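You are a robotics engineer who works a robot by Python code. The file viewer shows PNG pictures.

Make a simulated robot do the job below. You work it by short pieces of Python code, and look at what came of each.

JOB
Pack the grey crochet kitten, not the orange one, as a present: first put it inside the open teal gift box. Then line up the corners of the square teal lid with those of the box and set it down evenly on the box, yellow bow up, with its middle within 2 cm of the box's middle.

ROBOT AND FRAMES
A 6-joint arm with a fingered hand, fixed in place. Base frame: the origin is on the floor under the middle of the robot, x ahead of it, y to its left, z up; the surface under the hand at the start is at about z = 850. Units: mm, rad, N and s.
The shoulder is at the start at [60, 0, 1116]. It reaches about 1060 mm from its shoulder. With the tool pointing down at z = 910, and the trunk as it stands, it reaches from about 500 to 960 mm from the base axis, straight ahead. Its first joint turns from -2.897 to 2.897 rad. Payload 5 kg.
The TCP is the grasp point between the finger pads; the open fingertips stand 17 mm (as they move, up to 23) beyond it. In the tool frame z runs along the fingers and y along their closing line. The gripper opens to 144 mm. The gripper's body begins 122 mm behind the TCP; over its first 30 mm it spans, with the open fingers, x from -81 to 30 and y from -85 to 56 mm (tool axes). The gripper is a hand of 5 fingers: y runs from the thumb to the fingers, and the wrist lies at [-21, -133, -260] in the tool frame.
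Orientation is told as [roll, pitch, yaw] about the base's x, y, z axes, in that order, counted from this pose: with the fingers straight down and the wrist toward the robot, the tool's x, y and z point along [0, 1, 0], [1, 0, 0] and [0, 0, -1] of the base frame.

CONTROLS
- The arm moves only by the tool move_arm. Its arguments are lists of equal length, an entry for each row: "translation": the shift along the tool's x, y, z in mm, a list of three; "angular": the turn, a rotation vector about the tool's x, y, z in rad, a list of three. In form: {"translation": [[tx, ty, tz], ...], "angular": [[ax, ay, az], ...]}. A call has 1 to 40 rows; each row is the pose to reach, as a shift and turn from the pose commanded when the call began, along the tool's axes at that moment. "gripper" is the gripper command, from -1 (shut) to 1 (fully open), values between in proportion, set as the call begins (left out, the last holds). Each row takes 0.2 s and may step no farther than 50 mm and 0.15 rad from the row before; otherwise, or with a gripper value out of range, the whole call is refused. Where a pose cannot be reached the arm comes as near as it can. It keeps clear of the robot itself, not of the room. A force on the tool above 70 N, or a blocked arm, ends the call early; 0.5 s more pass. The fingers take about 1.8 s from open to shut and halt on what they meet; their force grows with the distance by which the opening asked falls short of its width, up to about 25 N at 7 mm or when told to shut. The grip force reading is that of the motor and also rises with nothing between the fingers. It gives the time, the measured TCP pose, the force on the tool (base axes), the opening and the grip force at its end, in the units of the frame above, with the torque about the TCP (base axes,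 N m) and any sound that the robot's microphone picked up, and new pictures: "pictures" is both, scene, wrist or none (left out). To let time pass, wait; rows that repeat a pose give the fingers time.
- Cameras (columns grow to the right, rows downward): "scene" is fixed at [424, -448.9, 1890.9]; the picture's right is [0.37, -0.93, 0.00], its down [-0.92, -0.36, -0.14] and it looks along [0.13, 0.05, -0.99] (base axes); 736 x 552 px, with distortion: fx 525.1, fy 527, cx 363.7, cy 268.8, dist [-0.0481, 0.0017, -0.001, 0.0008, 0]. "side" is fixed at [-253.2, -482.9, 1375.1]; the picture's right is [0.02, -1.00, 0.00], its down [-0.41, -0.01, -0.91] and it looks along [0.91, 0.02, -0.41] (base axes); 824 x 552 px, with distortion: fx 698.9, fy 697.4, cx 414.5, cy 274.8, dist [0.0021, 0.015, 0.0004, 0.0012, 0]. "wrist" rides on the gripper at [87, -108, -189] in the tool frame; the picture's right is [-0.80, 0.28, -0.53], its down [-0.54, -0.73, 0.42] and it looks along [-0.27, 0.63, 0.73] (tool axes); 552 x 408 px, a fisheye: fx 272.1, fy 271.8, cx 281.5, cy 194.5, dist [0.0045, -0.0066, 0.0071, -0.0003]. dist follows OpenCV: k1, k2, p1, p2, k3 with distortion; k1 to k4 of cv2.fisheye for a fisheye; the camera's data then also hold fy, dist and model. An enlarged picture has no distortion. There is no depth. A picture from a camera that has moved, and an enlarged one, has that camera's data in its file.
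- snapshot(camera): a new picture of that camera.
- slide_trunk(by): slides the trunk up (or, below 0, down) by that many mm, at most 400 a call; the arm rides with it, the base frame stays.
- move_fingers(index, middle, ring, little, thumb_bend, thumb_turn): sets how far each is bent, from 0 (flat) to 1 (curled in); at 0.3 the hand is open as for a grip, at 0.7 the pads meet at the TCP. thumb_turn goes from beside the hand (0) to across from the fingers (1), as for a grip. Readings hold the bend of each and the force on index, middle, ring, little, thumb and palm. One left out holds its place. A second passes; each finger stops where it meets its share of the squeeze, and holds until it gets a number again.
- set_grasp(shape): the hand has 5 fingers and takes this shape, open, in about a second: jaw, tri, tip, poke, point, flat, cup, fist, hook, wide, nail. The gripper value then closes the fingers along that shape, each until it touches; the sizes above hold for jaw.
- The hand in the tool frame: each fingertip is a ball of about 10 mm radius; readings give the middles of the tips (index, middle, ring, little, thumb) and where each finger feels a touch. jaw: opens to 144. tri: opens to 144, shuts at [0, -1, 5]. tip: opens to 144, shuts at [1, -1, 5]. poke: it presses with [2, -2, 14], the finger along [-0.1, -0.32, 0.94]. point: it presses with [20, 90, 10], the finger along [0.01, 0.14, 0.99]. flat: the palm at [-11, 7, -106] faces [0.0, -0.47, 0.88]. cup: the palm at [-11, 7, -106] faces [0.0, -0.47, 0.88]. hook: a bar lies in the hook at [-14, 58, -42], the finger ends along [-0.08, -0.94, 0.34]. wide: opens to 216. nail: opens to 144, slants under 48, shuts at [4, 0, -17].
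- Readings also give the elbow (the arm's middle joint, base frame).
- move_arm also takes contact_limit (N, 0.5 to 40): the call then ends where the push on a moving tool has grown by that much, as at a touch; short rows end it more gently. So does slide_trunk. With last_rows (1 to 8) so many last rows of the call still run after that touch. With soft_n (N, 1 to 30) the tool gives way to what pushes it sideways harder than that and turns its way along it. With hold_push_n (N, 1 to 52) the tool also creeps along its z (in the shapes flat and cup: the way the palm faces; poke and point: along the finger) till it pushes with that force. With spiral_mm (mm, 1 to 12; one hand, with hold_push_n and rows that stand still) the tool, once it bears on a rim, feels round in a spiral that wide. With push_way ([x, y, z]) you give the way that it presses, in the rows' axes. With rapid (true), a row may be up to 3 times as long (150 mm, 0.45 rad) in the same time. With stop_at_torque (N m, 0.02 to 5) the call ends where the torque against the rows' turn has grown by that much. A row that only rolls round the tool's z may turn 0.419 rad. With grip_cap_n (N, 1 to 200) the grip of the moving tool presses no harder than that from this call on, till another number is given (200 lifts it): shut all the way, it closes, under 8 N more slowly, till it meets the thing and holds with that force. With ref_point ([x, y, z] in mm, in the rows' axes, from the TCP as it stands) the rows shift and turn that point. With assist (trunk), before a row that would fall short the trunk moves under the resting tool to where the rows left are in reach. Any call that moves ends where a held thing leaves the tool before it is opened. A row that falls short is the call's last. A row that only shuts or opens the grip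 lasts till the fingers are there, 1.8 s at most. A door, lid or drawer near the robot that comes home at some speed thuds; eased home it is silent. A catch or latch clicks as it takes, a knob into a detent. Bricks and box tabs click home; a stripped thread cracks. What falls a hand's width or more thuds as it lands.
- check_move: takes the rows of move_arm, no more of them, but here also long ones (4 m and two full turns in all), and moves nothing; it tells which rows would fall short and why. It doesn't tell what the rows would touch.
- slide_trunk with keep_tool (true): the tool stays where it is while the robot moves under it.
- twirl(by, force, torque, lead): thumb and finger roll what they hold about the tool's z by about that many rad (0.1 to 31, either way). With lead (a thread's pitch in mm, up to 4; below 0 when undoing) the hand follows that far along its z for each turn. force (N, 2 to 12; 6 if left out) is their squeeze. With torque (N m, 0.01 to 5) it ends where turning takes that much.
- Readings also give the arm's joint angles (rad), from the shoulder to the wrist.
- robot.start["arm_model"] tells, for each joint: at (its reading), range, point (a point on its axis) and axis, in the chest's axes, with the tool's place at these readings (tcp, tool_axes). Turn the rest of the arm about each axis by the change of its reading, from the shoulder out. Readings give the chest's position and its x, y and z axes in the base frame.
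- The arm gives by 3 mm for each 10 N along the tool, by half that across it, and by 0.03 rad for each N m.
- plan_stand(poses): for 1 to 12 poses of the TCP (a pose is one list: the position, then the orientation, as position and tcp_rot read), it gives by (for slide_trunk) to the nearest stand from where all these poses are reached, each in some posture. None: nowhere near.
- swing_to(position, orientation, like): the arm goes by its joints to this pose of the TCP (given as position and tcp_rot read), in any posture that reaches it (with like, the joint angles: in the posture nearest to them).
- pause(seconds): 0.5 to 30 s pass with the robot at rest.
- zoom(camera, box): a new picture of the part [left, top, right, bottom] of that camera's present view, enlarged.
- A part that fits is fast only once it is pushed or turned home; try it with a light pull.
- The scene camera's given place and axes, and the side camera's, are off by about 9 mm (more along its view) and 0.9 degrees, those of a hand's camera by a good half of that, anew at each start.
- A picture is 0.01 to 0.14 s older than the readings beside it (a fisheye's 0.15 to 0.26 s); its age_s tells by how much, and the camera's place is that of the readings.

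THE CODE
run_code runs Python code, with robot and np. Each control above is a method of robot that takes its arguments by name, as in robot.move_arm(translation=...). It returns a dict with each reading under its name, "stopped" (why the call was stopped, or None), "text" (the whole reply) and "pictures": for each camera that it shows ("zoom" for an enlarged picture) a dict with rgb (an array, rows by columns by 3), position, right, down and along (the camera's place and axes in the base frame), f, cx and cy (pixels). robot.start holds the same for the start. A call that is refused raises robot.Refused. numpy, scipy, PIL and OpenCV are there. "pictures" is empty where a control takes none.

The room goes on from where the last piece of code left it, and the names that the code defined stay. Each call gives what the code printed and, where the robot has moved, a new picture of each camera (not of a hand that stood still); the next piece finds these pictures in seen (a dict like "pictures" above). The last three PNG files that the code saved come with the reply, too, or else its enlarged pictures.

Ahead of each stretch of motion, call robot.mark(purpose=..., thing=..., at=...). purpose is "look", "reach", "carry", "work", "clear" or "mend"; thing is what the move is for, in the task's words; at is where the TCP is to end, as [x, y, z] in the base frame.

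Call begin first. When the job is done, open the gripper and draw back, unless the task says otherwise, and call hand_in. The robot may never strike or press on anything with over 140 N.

Request:
begin()

```text
The code runs in /workdir/runs/start0.
time: 0.0
position: [483.9, -280.8, 1237.0]
tcp_rot: [0.002, 0.0, 0.0]
force: [0.0, -0.4, 0.0]
wrist_torque: [-0.05, 0.0, 0.01]
opening: 143.9
grasp_force: 0.0
shape: jaw
bend: [0.3, 0.3, 0.3, 0.3, 0.3, 0.97]
finger forces: [0.0, 0.0, 0.1, 0.0, 0.1, 0.1]
fingertips: [[8.9, 80.5, 4.3], [-16.1, 82.5, 5.5], [-38.3, 83.1, 0.0], [-60.3, 80.2, -25.5], [0.1, -83.2, 2.6]]
joint angles: [0.808, -0.093, 0.0, 1.695, 0.138, 1.312, -1.306]
elbow: [66.7, -5.0, 1473.3]
trunk travel left (down, up): [-525.0, 65.0]
chest position: [0.6, 0.2, 1116.4]
chest axes: [[1.0, 0.0, -0.0004], [0.0, 1.0, 0.0003], [0.0004, -0.0003, 1.0]]
at 0 s; pictures: scene, wrist, side
```

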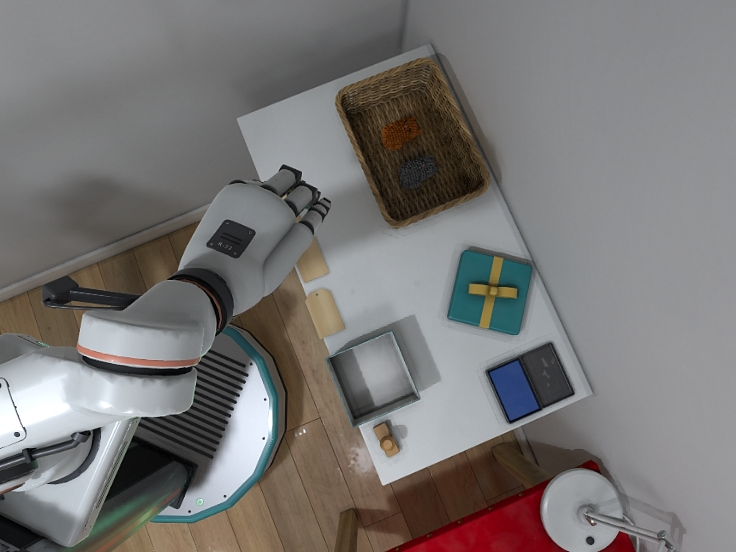

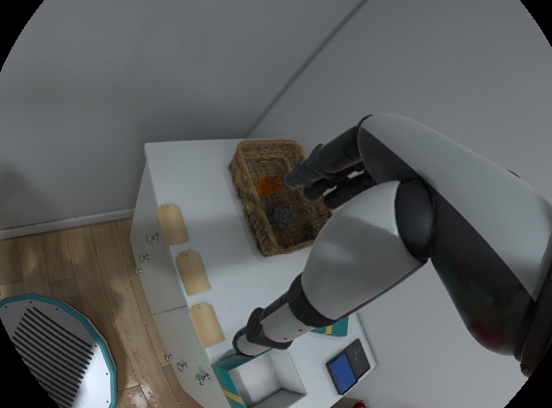

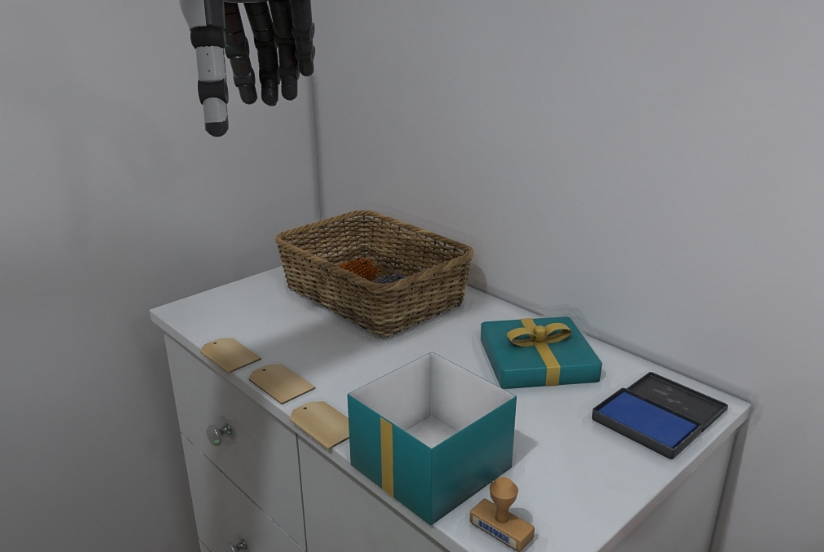

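```python
import numpy as np, cv2, json
from PIL import Image
print(robot.start.keys())
print({k:v for k,v in robot.start.items() if k not in('pictures','text')})
for c,p in robot.start['pictures'].items():
    print(c,{k:v for k,v in p.items() if k!='rgb'})
Z={}
Z['s_basket']=robot.zoom(camera='scene',box=[330,50,500,235])
Z['s_lid']=robot.zoom(camera='scene',box=[430,235,550,345])
Z['s_box']=robot.zoom(camera='scene',box=[315,315,435,435])
for k,v in Z.items():
    p=v['pictures']['zoom']
    print(k,{a:b for a,b in p.items() if a!='rgb'},p['rgb'].shape)
    Image.fromarray(p['rgb']).save(k+'.png')
```

```text
dict_keys(['stopped', 'text', 'time', 'position', 'tcp_rot', 'force', 'wrist_torque', 'opening', 'grasp_force', 'shape', 'bend', 'finger forces', 'fingertips', 'joint angles', 'elbow', 'trunk travel left (down, up)', 'chest position', 'chest axes', 'pictures', 'arm_model'])
{'stopped': None, 'time': 0.0, 'position': [483.9, -280.8, 1237.0], 'tcp_rot': [0.002, 0.0, 0.0], 'force': [0.0, -0.4, 0.0], 'wrist_torque': [-0.05, 0.0, 0.01], 'opening': 143.9, 'grasp_force': 0.0, 'shape': 'jaw', 'bend': [0.3, 0.3, 0.3, 0.3, 0.3, 0.97], 'finger forces': [0.0, 0.0, 0.1, 0.0, 0.1, 0.1], 'fingertips': [[8.9, 80.5, 4.3], [-16.1, 82.5, 5.5], [-38.3, 83.1, 0.0], [-60.3, 80.2, -25.5], [0.1, -83.2, 2.6]], 'joint angles': [0.808, -0.093, 0.0, 1.695, 0.138, 1.312, -1.306], 'elbow': [66.7, -5.0, 1473.3], 'trunk travel left (down, up)': [-525.0, 65.0], 'chest position': [0.6, 0.2, 1116.4], 'chest axes': [[1.0, 0.0, -0.0004], [0.0, 1.0, 0.0003], [0.0004, -0.0003, 1.0]], 'arm_model': {'at': [0.80896, -0.09233, 0.0, 1.69559, 0.13875, 1.31336, -1.30498], 'range': [[-2.86234, 2.86234], [-1.46608, 2.05949], [0.0, 0.0], [0.03491, 2.56563], [-2.86234, 2.86234], [-2.86234, 2.86234], [-3.00197,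 3.00197]], 'point': [[59.6, 0.3, -171.4], [59.6, 0.3, 0.3], [52.8, 7.4, 105.9], [63.8, -4.2, 356.1], [155.2, -100.1, 391.0], [347.7, -301.8, 382.1], [389.9, -301.8, 326.2]], 'axis': [[0.0004, -0.0003, -1.0], [0.7236, 0.6903, 0.0001], [0.0, 0.0, 0.0], [0.7236, 0.6903, 0.0001], [0.6899, -0.7232, -0.0319], [0.9682, 0.2275, 0.1038], [0.6022, -0.0003, -0.7984]], 'slides': [False, False, False, False, False, False, False], 'tcp': [481.2, -280.6, 122.0], 'tool_axes': [[0.0, 1.0, -0.0003], [1.0, 0.0, 0.0005], [0.0005, -0.0003, -1.0]]}}
scene {'position': array([ 424. , -448.9, 1890.9]), 'right': array([ 0.3666, -0.9304,  0.    ]), 'down': array([-0.9207, -0.3628, -0.1442]), 'along': array([ 0.1342,  0.0529, -0.9895]), 'f': 525.1, 'cx': 363.7, 'cy': 268.8, 'fy': 527.0, 'dist': array([-0.0481,  0.0017, -0.001 ,  0.0008,  0.    ]), 'model': 'radial', 'age_s': 0.069}
wrist {'position': array([ 375.1, -193. , 1425.6]), 'right': array([ 0.2846, -0.7967,  0.5332]), 'down': array([-0.7252, -0.5427, -0.4238]), 'along': array([ 0.627 , -0.266 , -0.7322]), 'f': 272.1, 'cx': 281.5, 'cy': 194.5, 'fy': 271.8, 'dist': array([ 0.0045, -0.0066,  0.0071, -0.0003]), 'model': 'fisheye', 'age_s': 0.2}
side {'position': array([-253.2, -482.9, 1375.1]), 'right': array([ 0.0246, -0.9997,  0.    ]), 'down': array([-0.4148, -0.0102, -0.9098]), 'along': array([ 0.9096,  0.0223, -0.415 ]), 'f': 698.9, 'cx': 414.5, 'cy': 274.8, 'fy': 697.4, 'dist': array([0.0021, 0.015 , 0.0004, 0.0012, 0.    ]), 'model': 'radial', 'age_s': 0.081}
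s_basket {'position': array([ 424. , -448.9, 1890.9]), 'right': array([ 0.3666, -0.9304,  0.    ]), 'down': array([-0.9207, -0.3628, -0.1442]), 'along': array([ 0.1342,  0.0529, -0.9895]), 'f': 1549.7, 'cx': 215.0, 'cy': 649.7, 'age_s': 0.069} (550, 736, 3)
s_lid {'position': array([ 424. , -448.9, 1890.9]), 'right': array([ 0.3666, -0.9304,  0.    ]), 'down': array([-0.9207, -0.3628, -0.1442]), 'along': array([ 0.1342,  0.0529, -0.9895]), 'f': 2620.2, 'cx': -265.5, 'cy': 168.4, 'age_s': 0.069} (550, 736, 3)
s_box {'position': array([ 424. , -448.9, 1890.9]), 'right': array([ 0.3666, -0.9304,  0.    ]), 'down': array([-0.9207, -0.3628, -0.1442]), 'along': array([ 0.1342,  0.0529, -0.9895]), 'f': 2396.3, 'cx': 316.1, 'cy': -210.3, 'age_s': 0.069} (550, 736, 3)
at 0 s; pictures: s_basket.png, s_lid.png, s_box.png
```

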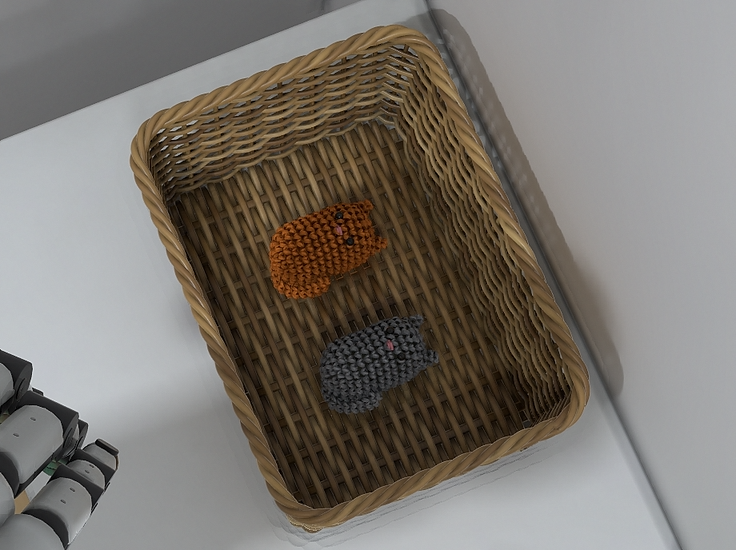

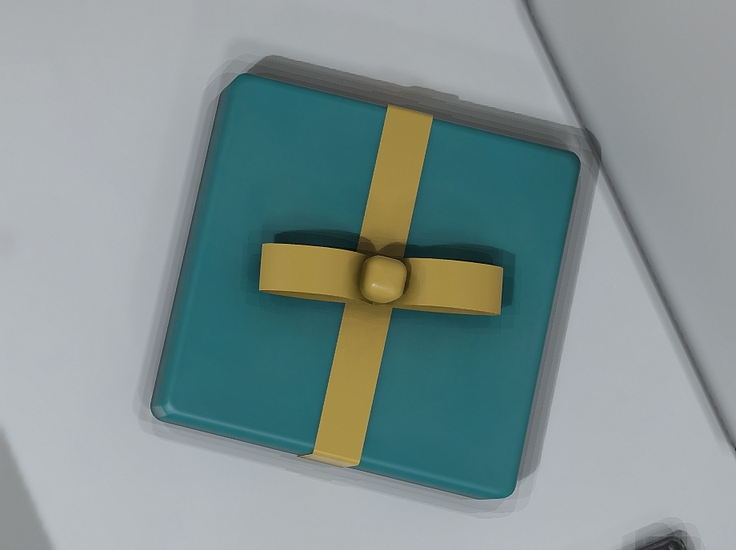

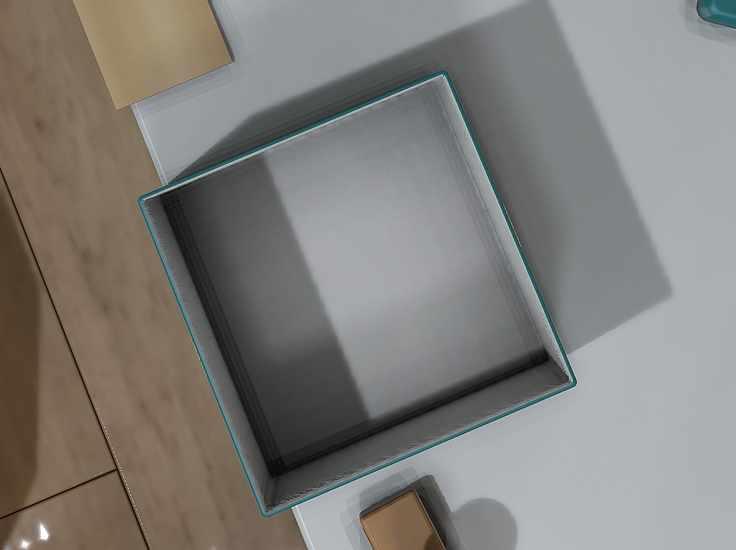

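```python
Z['d_basket']=robot.zoom(camera='side',box=[265,195,485,345])
Z['d_lid']=robot.zoom(camera='side',box=[470,300,615,400])
Z['d_box']=robot.zoom(camera='side',box=[320,340,560,530])
for k in ['d_basket','d_lid','d_box']:
    p=Z[k]['pictures']['zoom']
    print(k,{a:b for a,b in p.items() if a!='rgb'},p['rgb'].shape)
    Image.fromarray(p['rgb']).save(k+'.png')
```

```text
d_basket {'position': array([-253.2, -482.9, 1375.1]), 'right': array([ 0.0246, -0.9997,  0.    ]), 'down': array([-0.4148, -0.0102, -0.9098]), 'along': array([ 0.9096,  0.0223, -0.415 ]), 'f': 2553.4, 'cx': 556.5, 'cy': 292.3, 'age_s': 0.081} (549, 824, 3)
d_lid {'position': array([-253.2, -482.9, 1375.1]), 'right': array([ 0.0246, -0.9997,  0.    ]), 'down': array([-0.4148, -0.0102, -0.9098]), 'along': array([ 0.9096,  0.0223, -0.415 ]), 'f': 3832.2, 'cx': -289.1, 'cy': -138.3, 'age_s': 0.081} (549, 824, 3)
d_box {'position': array([-253.2, -482.9, 1375.1]), 'right': array([ 0.0246, -0.9997,  0.    ]), 'down': array([-0.4148, -0.0102, -0.9098]), 'along': array([ 0.9096,  0.0223, -0.415 ]), 'f': 2018.0, 'cx': 338.5, 'cy': -188.5, 'age_s': 0.081} (549, 824, 3)
at 0 s; pictures: d_basket.png, d_lid.png, d_box.png
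```

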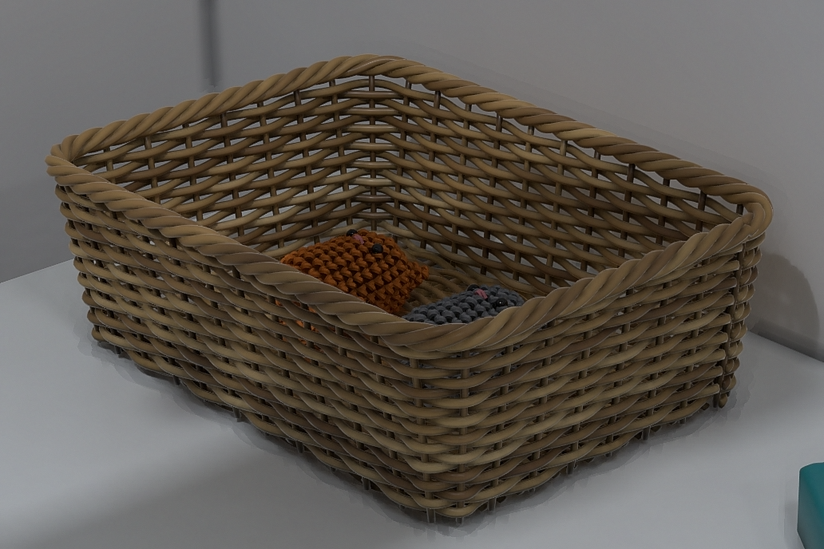

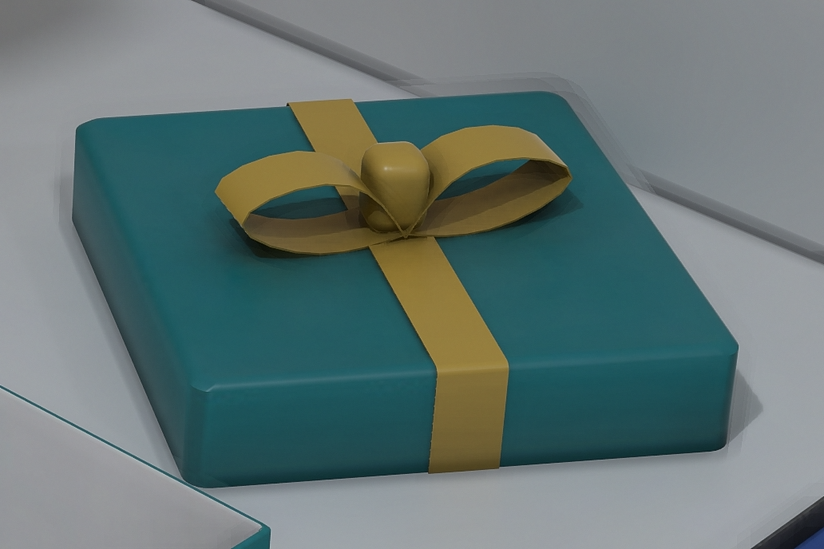

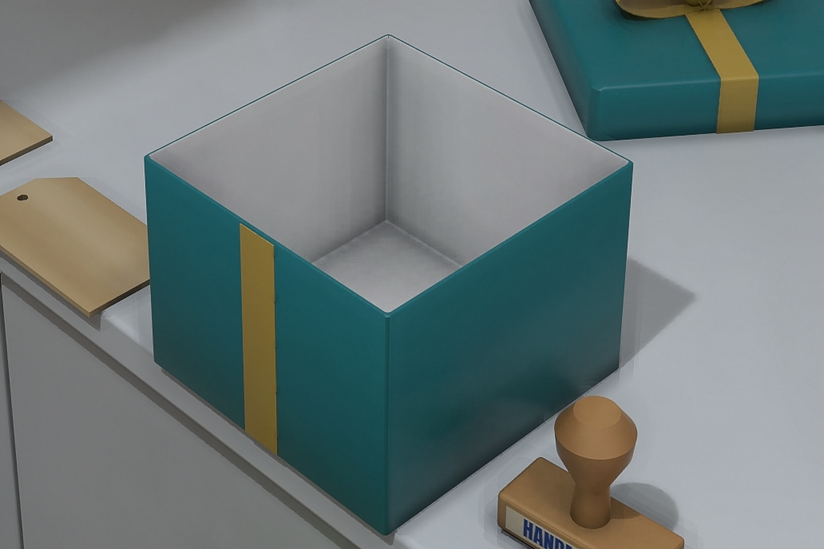

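```python
def P(k): return Z[k]['pictures']['zoom']
def ray(p,uv):
    u,v=uv
    fy=p.get('fy',p['f'])
    if 'dist' in p and p.get('model')=='fisheye':
        K=np.array([[p['f'],0,p['cx']],[0,fy,p['cy']],[0,0,1]])
        x,y=cv2.fisheye.undistortPoints(np.array([[[u,v]]],float),K,np.array(p['dist']))[0,0]
    elif 'dist' in p:
        K=np.array([[p['f'],0,p['cx']],[0,fy,p['cy']],[0,0,1]])
        x,y=cv2.undistortPoints(np.array([[[u,v]]],float),K,np.array(p['dist']))[0,0]
    else:
        x,y=(u-p['cx'])/p['f'],(v-p['cy'])/fy
    d=np.array(p['along'])+x*np.array(p['right'])+y*np.array(p['down'])
    return np.array(p['position'],float),d/np.linalg.norm(d)
def tri(*rays):
    A=np.zeros((3,3));b=np.zeros(3)
    for o,d in rays:
        M=np.eye(3)-np.outer(d,d);A+=M;b+=M@o
    X=np.linalg.solve(A,b)
    return X,[float(np.linalg.norm(np.cross(X-o,d))) for o,d in rays]
def atz(p,uv,z):
    o,d=ray(p,uv);return o+d*(z-o[2])/d[2]
def proj(p,X):
    X=np.atleast_2d(X)-np.array(p['position'])
    C=np.stack([X@np.array(p['right']),X@np.array(p['down']),X@np.array(p['along'])],1)
    fy=p.get('fy',p['f'])
    K=np.array([[p['f'],0,p['cx']],[0,fy,p['cy']],[0,0,1]])
    if p.get('model')=='fisheye' and 'dist' in p:
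        return cv2.fisheye.projectPoints(C[None],np.zeros(3),np.zeros(3),K,np.array(p['dist']))[0][0]
    D=np.array(p['dist']) if 'dist' in p else np.zeros(5)
    return cv2.projectPoints(C,np.zeros(3),np.zeros(3),K,D)[0][:,0]
np.set_printoptions(precision=1,suppress=True)
box=[]
for a,b in [((139,199),(145,157)),((446,71),(389,35)),((577,384),(633,162)),((265,517),(387,316))]:
    X,e=tri(ray(P('s_box'),a),ray(P('d_box'),b));box.append(X);print('box',X,e)
box=np.array(box);print(box.mean(0),[np.linalg.norm(box[i]-box[i-1]) for i in range(4)])
lid=[]
for a,b in [((236,73),(82,122)),((581,153),(562,92)),((513,497),(738,345)),((160,412),(204,391))]:
    X,e=tri(ray(P('s_lid'),a),ray(P('d_lid'),b));lid.append(X);print('lid',X,e)
lid=np.array(lid);print(lid.mean(0),[np.linalg.norm(lid[i]-lid[i-1]) for i in range(4)])
for n,a,b in [('knot',(384,277),(396,147)),('loopL',(261,266),(230,208)),('loopR',(502,290),(563,165)),('ribbon near bottom L',(298,456),(429,473)),('rib top far L',(389,104),(288,103)),('rib top far R',(433,114),(352,99))]:
    print(n,tri(ray(P('s_lid'),a),ray(P('d_lid'),b)))
for n,a,b in [('grey nose',(390,344),(481,293)),('or nose',(339,230),(358,239)),('or eye',(350,241),(377,249)),('rim L',(140,135),(55,155)),('rim far',(412,35),(385,63)),('rim R',(580,410),(765,205)),('rim near',(305,518),(425,345))]:
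    print(n,tri(ray(P('s_basket'),a),ray(P('d_basket'),b)))
S=robot.start['pictures']
for n,a,b in [('table L',(237,118),(150,310)),('table R',(593,393),(751,404))]:
    print(n,tri(ray(S['scene'],a),ray(S['side'],b)))
```

```text
box [ 377.3 -394.2  944.7] [0.9577882524938433, 0.957788252493896]
box [ 467.2 -486.4  945.2] [0.24843188305294386, 0.2484318830528467]
box [ 374.1 -576.3  947.7] [0.0999183975118367, 0.09991839751174854]
box [ 284.2 -484.4  946.9] [1.3538257897780297, 1.353825789778203]
[ 375.7 -485.3  946.2] [np.float64(129.67795355210168), np.float64(128.77640983548886), np.float64(129.4743975017741), np.float64(128.57270253539406)]
lid [ 668.9 -562.7  877.8] [1.395175691868169, 1.3951756918682479]
lid [ 688.3 -697.5  878.7] [2.716264353337907, 2.7162643533375768]
lid [ 552.1 -715.7  881.7] [2.608360427243412, 2.6083604272432885]
lid [ 533.2 -582.   878.1] [0.08807215073225401, 0.08807215073222038]
[ 610.6 -639.5  879.1] [np.float64(137.0247610743623), np.float64(136.15934576525927), np.float64(137.44489488444898), np.float64(135.03608221275547)]
knot (array([ 609.4, -638.2,  903.8]), [1.7955365014485043, 1.795536501448588])
loopL (array([ 598.4, -595.5,  891.6]), [1.6415529513626634, 1.64155295136277])
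loopR (array([ 623.6, -684.3,  891.4]), [1.8330064515090443, 1.833006451509135])
ribbon near bottom L (array([ 539.9, -640.5,  851.5]), [1.7397203835385222, 1.739720383538396])
rib top far L (array([ 678.9, -621.1,  879.2]), [2.797712284979137, 2.797712284978886])
rib top far R (array([ 681.5, -638.7,  879.3]), [2.556480075849793, 2.5564800758495214])
grey nose (array([ 793.3, -426. ,  897. ]), [2.8249195872740054, 2.824919587274073])
or nose (array([ 856.1, -365.1,  895.7]), [3.4991675319129265, 3.499167531912725])
or eye (array([ 853.1, -374.4,  892. ]), [3.622050356991666, 3.622050356991711])
rim L (array([ 850.5, -225. ,  939. ]), [3.0432228167633806, 3.043222816763343])
rim far (array([ 980.8, -366.9,  939.9]), [1.930804473759972, 1.9308044737601233])
rim R (array([ 777.8, -552.4,  948. ]), [3.8340033249474708, 3.834003324947483])
rim near (array([ 651.2, -414.5,  939.2]), [5.514305167981076, 5.514305167981153])
table L (array([767.5, -21. , 839.8]), [2.6780056091676845, 2.6780056091675517])
table R (array([ 501.8, -896. ,  854.7]), [2.69519005333431, 2.6951900533343625])
at 0 s; pictures: none, as the robot has not moved
```

```python
def zoom(k,cam,box,save=True):
    Z[k]=robot.zoom(camera=cam,box=box)
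    if save: Image.fromarray(P(k)['rgb']).save(k+'.png')
    return P(k)
zoom('w0_basket','wrist',[215,130,345,265])
zoom('w0_box','wrist',[170,290,390,407])
zoom('d0_hand','side',[160,0,340,150])
for k in ['w0_basket','w0_box','d0_hand']:
    print(k,{a:b for a,b in P(k).items() if a!='rgb'},P(k)['rgb'].shape)
```

```text
w0_basket {'position': array([ 375.1, -193. , 1425.6]), 'right': array([ 0.3, -0.8,  0.5]), 'down': array([-0.7, -0.5, -0.4]), 'along': array([ 0.6, -0.3, -0.7]), 'f': 1066.4, 'cx': 282.2, 'cy': 262.9, 'age_s': 0.2} (552, 552, 3)
w0_box {'position': array([ 375.1, -193. , 1425.6]), 'right': array([ 0.3, -0.8,  0.5]), 'down': array([-0.7, -0.5, -0.4]), 'along': array([ 0.6, -0.3, -0.7]), 'f': 498.7, 'cx': 280.2, 'cy': -82.9, 'age_s': 0.2} (552, 552, 3)
d0_hand {'position': array([-253.2, -482.9, 1375.1]), 'right': array([ 0., -1.,  0.]), 'down': array([-0.4, -0. , -0.9]), 'along': array([ 0.9,  0. , -0.4]), 'f': 2554.8, 'cx': 1013.7, 'cy': 1006.7, 'age_s': 0.081} (549, 824, 3)
at 0 s; pictures: w0_basket.png, w0_box.png, d0_hand.png
```

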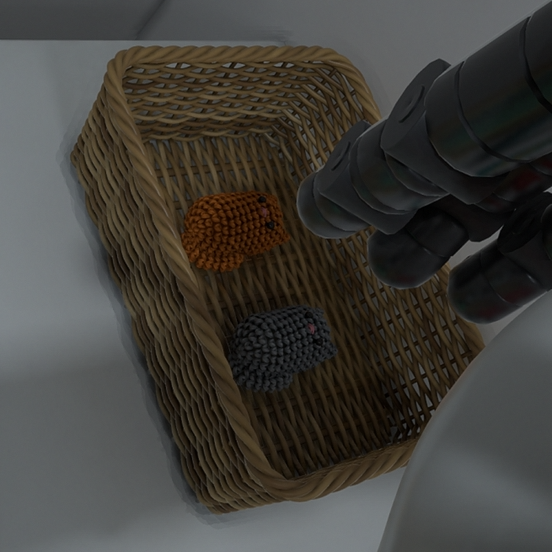

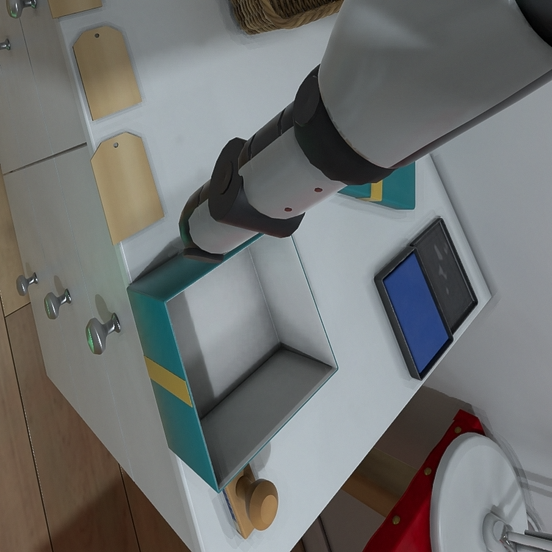

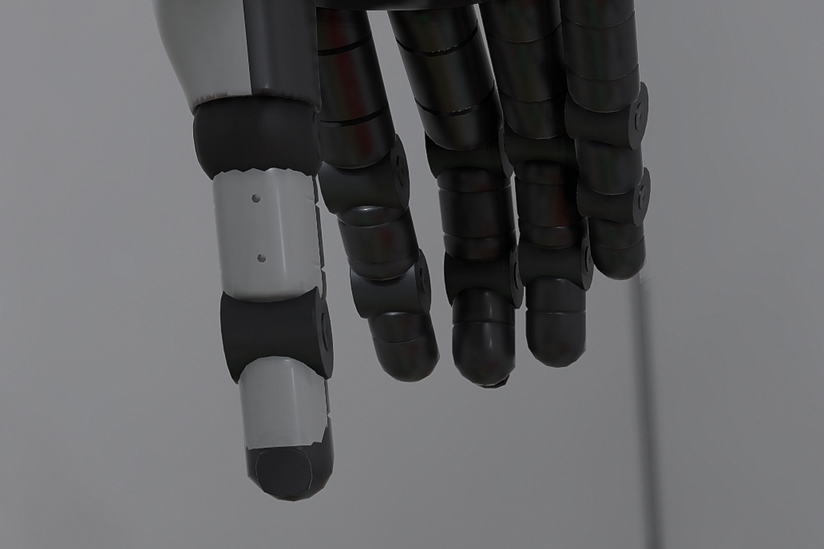

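```python
from scipy.spatial.transform import Rotation as Rot
np.set_printoptions(precision=2,suppress=True)
R0=np.array([[0,1,0],[1,0,0],[0,0,-1.]])
def Rof(rpy): return Rot.from_euler('xyz',rpy).as_matrix()@R0
def tips(r): return np.array(r['position'])+np.array(r['fingertips'])@Rof(r['tcp_rot']).T
st=robot.start
T=tips(st);print(T)
zoom('s0_hand','scene',[240,150,350,250],save=False)
def overlay(k,X,name=None,rad=None,p=None,gain=1.0):
    p=p or P(k);im=np.clip(p['rgb'].astype(float)*gain,0,255).astype(np.uint8).copy()
    X=np.atleast_2d(X)
    for x,uv in zip(X,proj(p,X)):
        if np.abs(uv).max()>5000: continue
        c=tuple(int(round(a)) for a in uv)
        cv2.drawMarker(im,c,(255,0,0),cv2.MARKER_CROSS,8,1)
        if rad: cv2.circle(im,c,int(rad*p['f']/((x-p['position'])@p['along'])),(0,255,0),1)
    Image.fromarray(im).save((name or k+'_o')+'.png')
for k in ['d0_hand','w0_basket','s0_hand']:
    print(k,proj(P(k),T))
    overlay(k,T,rad=10,gain=1.5)
```

```text
[[ 564.4  -271.89 1232.72]
 [ 566.4  -296.89 1231.47]
 [ 567.   -319.1  1236.92]
 [ 564.1  -341.15 1262.38]
 [ 400.7  -280.69 1234.4 ]]
d0_hand [[409.92 336.73]
 [490.3  339.98]
 [559.2  322.37]
 [622.12 240.58]
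 [290.95 442.31]]
w0_basket [[334.9  214.6 ]
 [406.25 262.62]
 [481.14 296.61]
 [608.14 310.99]
 [134.79 917.2 ]]
s0_hand [[266.62 234.6 ]
 [368.6  266.16]
 [454.46 291.23]
 [529.18 307.5 ]
 [ 20.79 895.76]]
at 0 s; pictures: d0_hand_o.png, w0_basket_o.png, s0_hand_o.png
```

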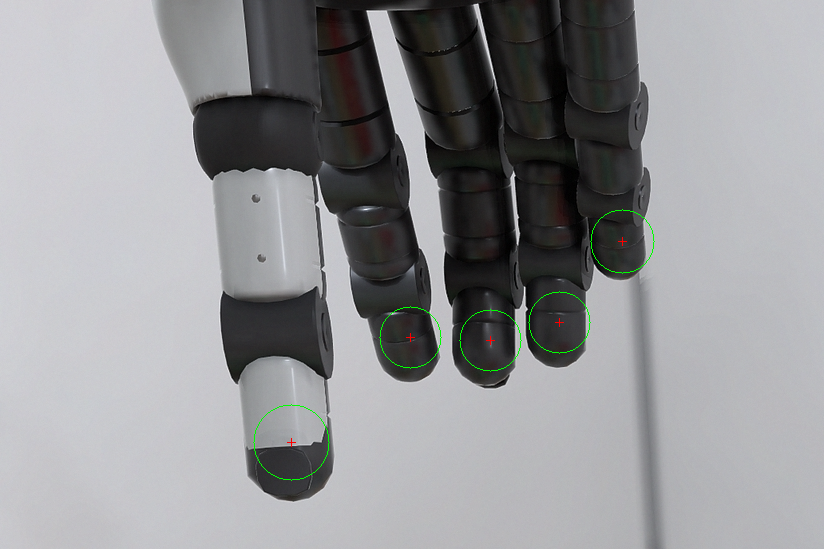

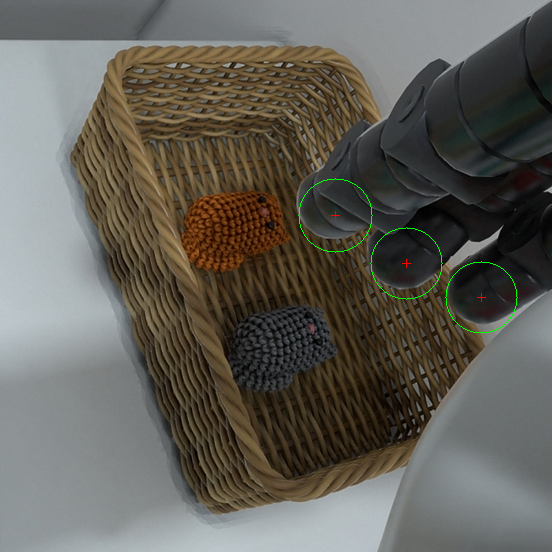

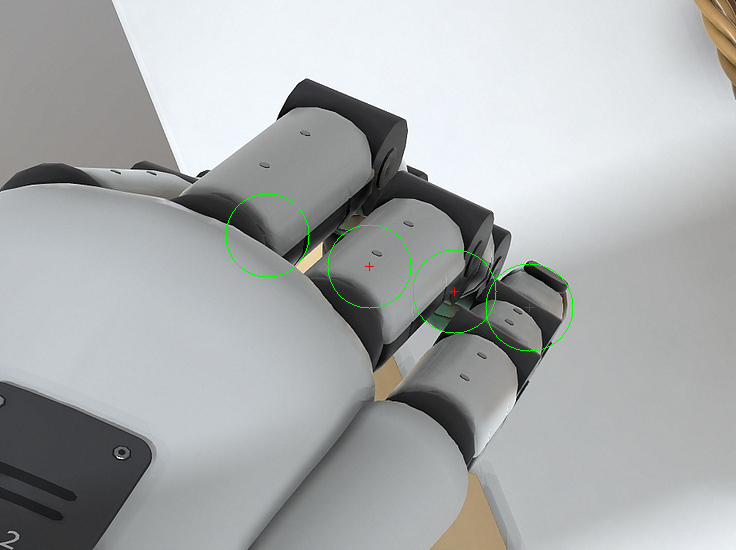

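```python
zoom('s_cat','scene',[355,105,477,197],save=False)
zoom('w0_cat','wrist',[243,168,311,236],save=False)
zoom('d_cat','side',[315,235,425,309],save=False)
for k in ['s_cat','w0_cat','d_cat']:
    im=(255*(P(k)['rgb']/255.)**0.6).astype(np.uint8)
    Image.fromarray(im).save(k+'.png')
```

```text
at 0 s; pictures: s_cat.png, w0_cat.png, d_cat.png
```

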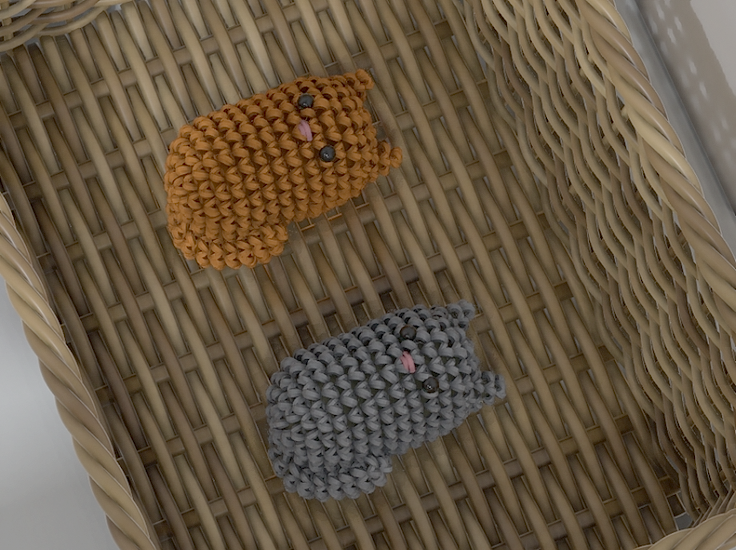

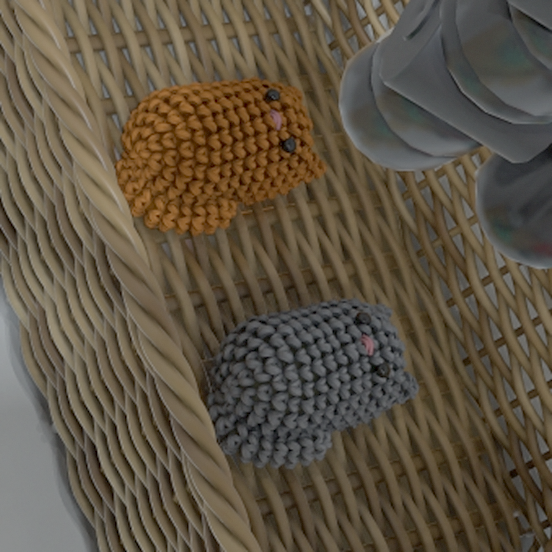

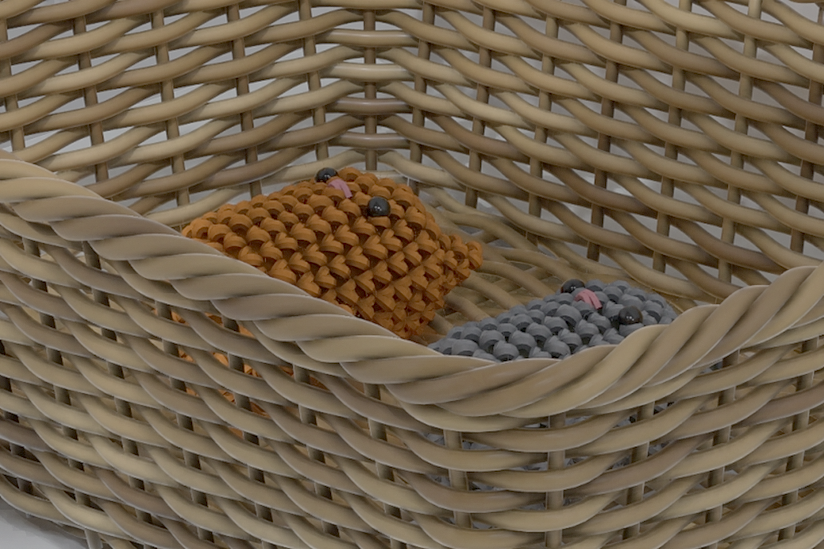

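```python
zoom('s_tags','scene',[220,100,400,350])
zoom('d_tags','side',[135,290,365,455])
zoom('w0_tags','wrist',[125,125,260,360])
```

```text
at 0 s; pictures: s_tags.png, d_tags.png, w0_tags.png
```

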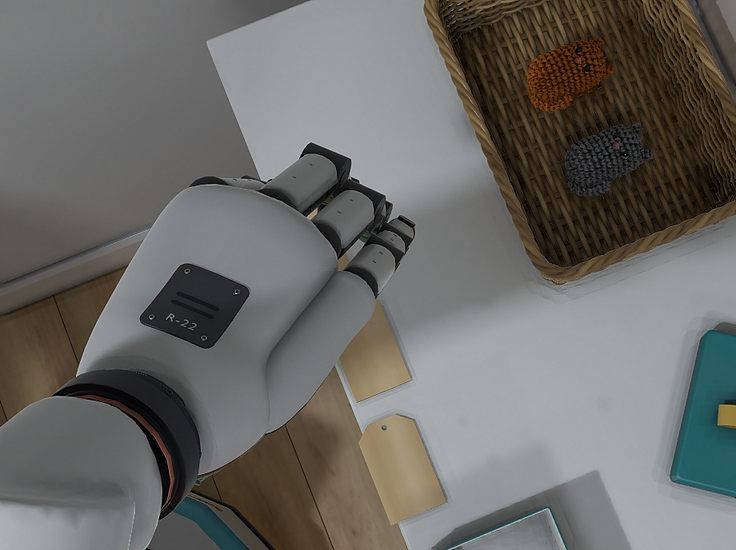

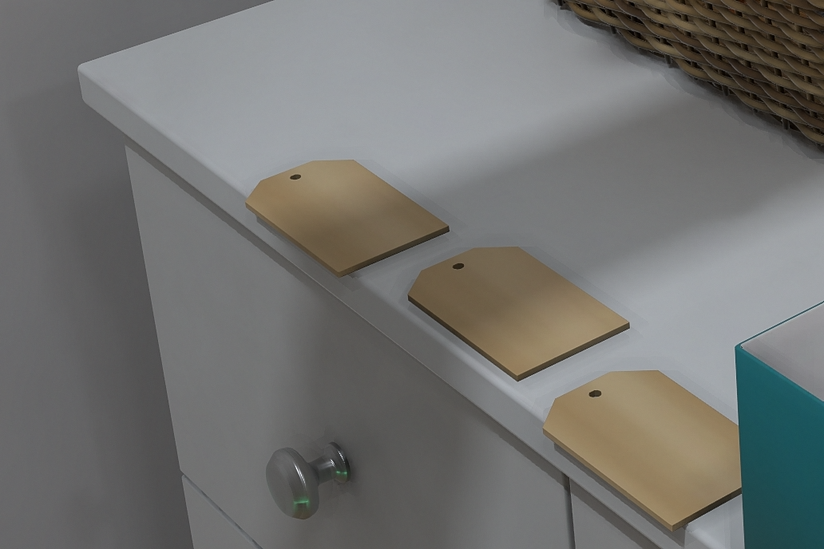

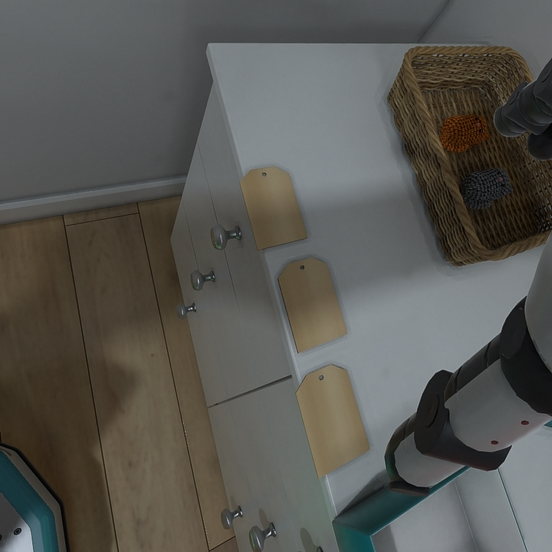

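```python
zoom('s_pad','scene',[475,325,605,430])
zoom('d_pad','side',[580,355,765,475])
zoom('w0_pad','wrist',[300,305,390,400])
```

```text
at 0 s; pictures: s_pad.png, d_pad.png, w0_pad.png
```

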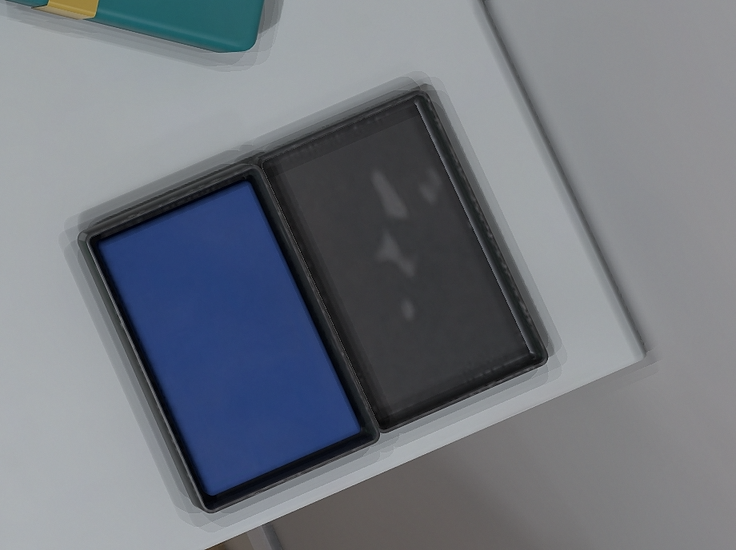

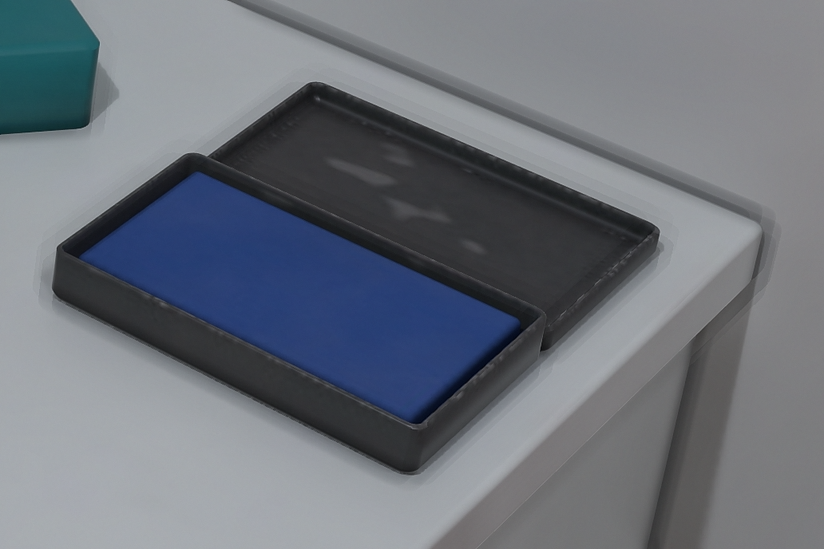

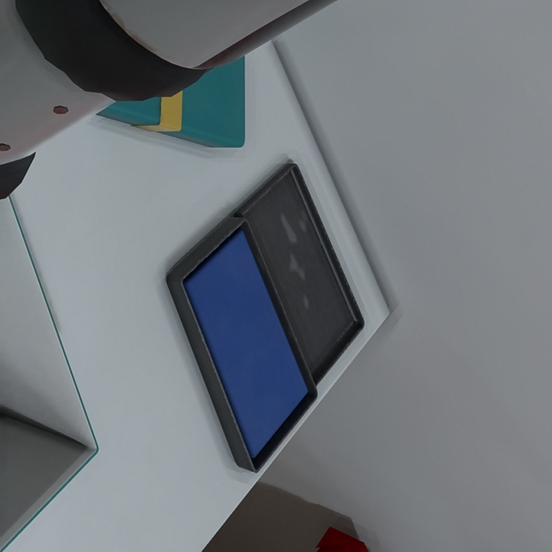

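```python
from scipy.optimize import least_squares
CAM={}   # key -> (camera name, tool R, tool p)
def camof(k): return {'s':'scene','d':'side','w':'wrist'}[k[0]]
TP={'w0':st}
corr={'scene':np.zeros(6),'side':np.zeros(6),'wrist':np.zeros(6)}
def fix(p,cam,c=None):
    c=corr[cam] if c is None else c
    B=np.stack([p['right'],p['down'],p['along']],1).astype(float)
    B2=B@Rot.from_rotvec(c[3:]).as_matrix()
    q=dict(p);q['position']=np.array(p['position'])+B@c[:3];q['right'],q['down'],q['along']=B2.T
    return q
def F(k): return fix(P(k),camof(k))
obs={
 'oeA':{'s_cat':(305,101),'w0_cat':(272,95),'d_cat':(326,177)},
 'oeB':{'s_cat':(327,153),'w0_cat':(289,145),'d_cat':(378,207)},
 'geA':{'s_cat':(408,332),'w0_cat':(362,318),'d_cat':(573,288)},
 'geB':{'s_cat':(430,385),'w0_cat':(383,370),'d_cat':(630,316)},
 'bL':{'s_box':(139,199),'d_box':(145,157),'w0_box':(166,300),'d_tags':(736,346),'w0_tags':(370,535)},
 'bF':{'s_box':(446,71),'d_box':(389,35)},
 'bR':{'s_box':(577,384),'d_box':(633,162),'w0_box':(338,369),'w0_pad':(98,450)},
 'bN':{'s_box':(265,517),'d_box':(387,316),'w0_box':(219,492)},
 'h3':{'s_tags':(384,428),'d_tags':(595,394),'w0_tags':(321,377)},
 'h2':{'d_tags':(458,266),'w0_tags':(302,267)},
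 'h1':{'d_tags':(295,177),'w0_tags':(264,174)},
 't2a':{'s_tags':(411,379),'d_tags':(629,323),'w0_tags':(346,333)},
 't2b':{'s_tags':(358,402),'d_tags':(517,376),'w0_tags':(298,352)},
 't3b':{'s_tags':(391,525),'d_tags':(673,528),'w0_tags':(320,478)},
 'tL':{'s_tags':(207,41),'d_tags':(79,65),'w0_tags':(208,43)},
 'tR':{'s_pad':(644,357),'d_pad':(762,226),'w0_pad':(390,312)},
 'p1':{'s_pad':(98,241),'d_pad':(80,257),'w0_pad':(185,284)},
 'p2':{'s_pad':(250,180),'d_pad':(196,172),'w0_pad':(243,230)},
 'p3':{'s_pad':(361,430),'d_pad':(521,321),'w0_pad':(309,391)},
 'p4':{'s_pad':(208,496),'w0_pad':(253,458)},
 'spot':{'s_pad':(407,309),'d_pad':(472,246),'w0_pad':(306,301)},
}
known=[('d0_hand',T[0],(406,351)),('d0_hand',T[1],(484,355)),('d0_hand',T[2],(556,337)),('d0_hand',T[3],(618,253)),('d0_hand',T[4],(290,459)),
       ('w0_basket',T[0],(334,204)),('w0_basket',T[1],(404,254)),('w0_basket',T[2],(482,289)),('s0_hand',T[3],(531,303))]
def solve():
    names=list(obs)
    X0=np.array([tri(*[ray(F(k),uv) for k,uv in obs[n].items()])[0] for n in names])
    def res(v):
        c={'scene':v[:6],'side':v[6:12],'wrist':v[12:18]};X=v[18:].reshape(-1,3);r=[]
        fx={}
        def G(k):
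            if k not in fx: fx[k]=fix(P(k),camof(k),c[camof(k)])
            return fx[k]
        for n,x in zip(names,X):
            for k,uv in obs[n].items(): r+=list((proj(G(k),x)[0]-uv)/1.2)
        for k,x,uv in known: r+=list((proj(G(k),x)[0]-uv)/3.0)
        for cam,s in (('scene',1),('side',1),('wrist',.55)):
            r+=list(c[cam][:3]/(s*np.array([4,4,7])))+list(c[cam][3:]/(s*0.009))
        D=dict(zip(names,X))
        for grp in (['bL','bF','bR','bN'],['h1','h2','h3','t2a','t2b','t3b'],['tL','tR'],['p1','p2','p3','p4']):
            zz=np.array([D[g][2] for g in grp]);r+=list((zz-zz.mean())/0.5)
        return np.array(r)
    v0=np.concatenate([corr['scene'],corr['side'],corr['wrist'],X0.ravel()])
    s=least_squares(res,v0,x_scale=np.concatenate([np.tile([1,1,1,.001,.001,.001],3),np.ones(X0.size)]),loss='soft_l1')
    for i,cn in enumerate(['scene','side','wrist']): corr[cn]=s.x[6*i:6*i+6];print(cn,corr[cn][:3],np.degrees(corr[cn][3:]))
    print('rms',np.sqrt(np.mean(s.fun**2)),np.abs(s.fun).max())
    return dict(zip(names,s.x[18:].reshape(-1,3)))
W=solve()
for n in W: print(n,W[n])
for k,x,uv in known: print(k,proj(F(k),x)[0]-uv)
```

```text
scene [2.99 0.78 0.14] [ 0.06 -0.2  -0.91]
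side [ 0.33 -3.11 -3.88] [-0.    0.08  0.11]
wrist [-1.5   1.88  4.16] [-0.06  0.47  0.24]
rms 0.48486537098106597 2.30647120375257
oeA [ 864.18 -359.49  898.56]
oeB [ 850.63 -372.93  896.86]
geA [ 802.3  -420.94  898.4 ]
geB [ 788.18 -434.41  898.2 ]
bL [ 377.57 -395.9   947.93]
bF [ 468.43 -487.42  947.78]
bR [ 377.09 -578.34  948.06]
bN [ 286.02 -486.82  948.09]
h3 [ 482.22 -326.2   853.69]
h2 [ 572.39 -253.47  853.58]
h1 [ 645.03 -163.84  853.53]
t2a [ 531.82 -331.58  853.42]
t2b [ 494.07 -293.82  853.48]
t3b [ 403.8  -366.83  853.36]
tL [757.95 -23.5  850.26]
tR [ 509.34 -900.64  850.25]
p1 [ 469.66 -693.48  864.58]
p2 [ 512.84 -737.01  864.44]
p3 [ 443.06 -806.41  864.59]
p4 [ 399.51 -762.29  864.59]
spot [ 491.67 -810.84  854.48]
d0_hand [ 0.77 -0.41]
d0_hand [ 2.81 -1.33]
d0_hand [-0.61 -0.93]
d0_hand [-0.11  1.78]
d0_hand [-0.97 -0.29]
w0_basket [-1.55  1.26]
w0_basket [ 0.73 -0.09]
w0_basket [-1.41 -0.92]
s0_hand [0.73 0.54]
at 0 s; pictures: none, as the robot has not moved
```

```python
B=np.array([W[n] for n in ['bL','bF','bR','bN']]);BC=B.mean(0);print('box',BC,[np.linalg.norm(B[i]-B[i-1]) for i in range(4)],[np.degrees(np.arctan2(*(B[i]-B[i-1])[1::-1])) for i in range(4)])
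# top-down rectified view
def ortho(k,c,z,half,scale=3,yaw=0,gam=0.7,p=None):
    p=p or F(k);n=int(2*half*scale)
    g=(np.arange(n)-n/2)/scale
    U,V=np.meshgrid(g,g)   # picture up = local +x, picture left = local +y
    ex=np.array([np.cos(yaw),np.sin(yaw),0]);ey=np.array([-np.sin(yaw),np.cos(yaw),0])
    X=np.array([c[0],c[1],z])+(-V)[...,None]*ex+(-U)[...,None]*ey
    uv=proj(p,X.reshape(-1,3)).reshape(n,n,2).astype(np.float32)
    im=cv2.remap(p['rgb'],uv[...,0],uv[...,1],cv2.INTER_CUBIC)
    return (255*(im/255.)**gam).astype(np.uint8)
def grid(im,half,scale,step=10):
    im=im.copy();n=im.shape[0]
    for a in range(-int(half//step)*step,int(half)+1,step):
        i=int(round(n/2+a*scale))
        if 0<=i<n:
            col=np.array((255,0,0) if a==0 else ((255,255,0) if a%50==0 else (0,255,255)))
            im[i,:]=(0.65*im[i,:]+0.35*col);im[:,i]=(0.65*im[:,i]+0.35*col)
    return im
KC=atz(F('s_cat'),(372,395),878);print(KC)
Image.fromarray(grid(ortho('s_basket',KC,878,150,3,np.radians(45)),150,3)).save('o1.png')
Image.fromarray(grid(ortho('s_basket',KC,943,180,2.5,np.radians(45)),180,2.5)).save('o2.png')
for n,a,b in [('rim L',(140,135),(55,155)),('rim far',(412,35),(385,63)),('rim R',(580,410),(765,205)),('rim near',(305,518),(425,345))]:
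    print(n,tri(ray(F('s_basket'),a),ray(F('d_basket'),b)))
for n,a,b in [('knot',(384,277),(396,147)),('loopL',(261,266),(230,208)),('loopR',(502,290),(563,165)),('ribbon near bottom L',(298,456),(429,473)),('rib top far L',(389,104),(288,103)),('rib top far R',(433,114),(352,99))]:
    print(n,tri(ray(F('s_lid'),a),ray(F('d_lid'),b)))
LC=atz(F('s_lid'),(373,285),880);print(LC)
Image.fromarray(grid(ortho('s_lid',LC,880,100,4,np.radians(8)),100,4)).save('o3.png')
```

```text
box [ 377.28 -487.12  947.97] [np.float64(129.0230470753827), np.float64(128.96010021161618), np.float64(128.87790690917208), np.float64(129.11491046289422)] [np.float64(44.799356181579995), np.float64(-45.20531189703802), np.float64(-135.1318136363496), np.float64(134.85923048261768)]
[ 784.95 -417.18  878.  ]
rim L (array([ 845.46, -224.55,  945.29]), [0.32508648101587817, 0.3250864810158524])
rim far (array([ 977.75, -364.63,  944.91]), [2.811606326184164, 2.811606326184101])
rim R (array([ 779.45, -551.35,  950.25]), [0.4851542938519892, 0.4851542938517714])
rim near (array([ 650.88, -414.29,  942.77]), [3.7260251574276446, 3.726025157427768])
knot (array([ 613.1 , -638.77,  904.32]), [0.40415540708914, 0.40415540708913494])
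loopL (array([ 601.37, -595.86,  892.57]), [0.2690209624182936, 0.26902096241828666])
loopR (array([ 628.12, -685.04,  891.19]), [0.6989085354354576, 0.6989085354353831])
ribbon near bottom L (array([ 543.8 , -641.61,  851.21]), [0.1506298349208133, 0.15062983492112564])
rib top far L (array([ 682.3 , -621.  ,  879.99]), [0.08049890444743758, 0.08049890444733916])
rib top far R (array([ 685.15, -638.64,  879.87]), [0.25631312590677485, 0.2563131259068256])
[ 613.23 -640.1   880.  ]
at 0 s; pictures: o1.png, o2.png, o3.png
```

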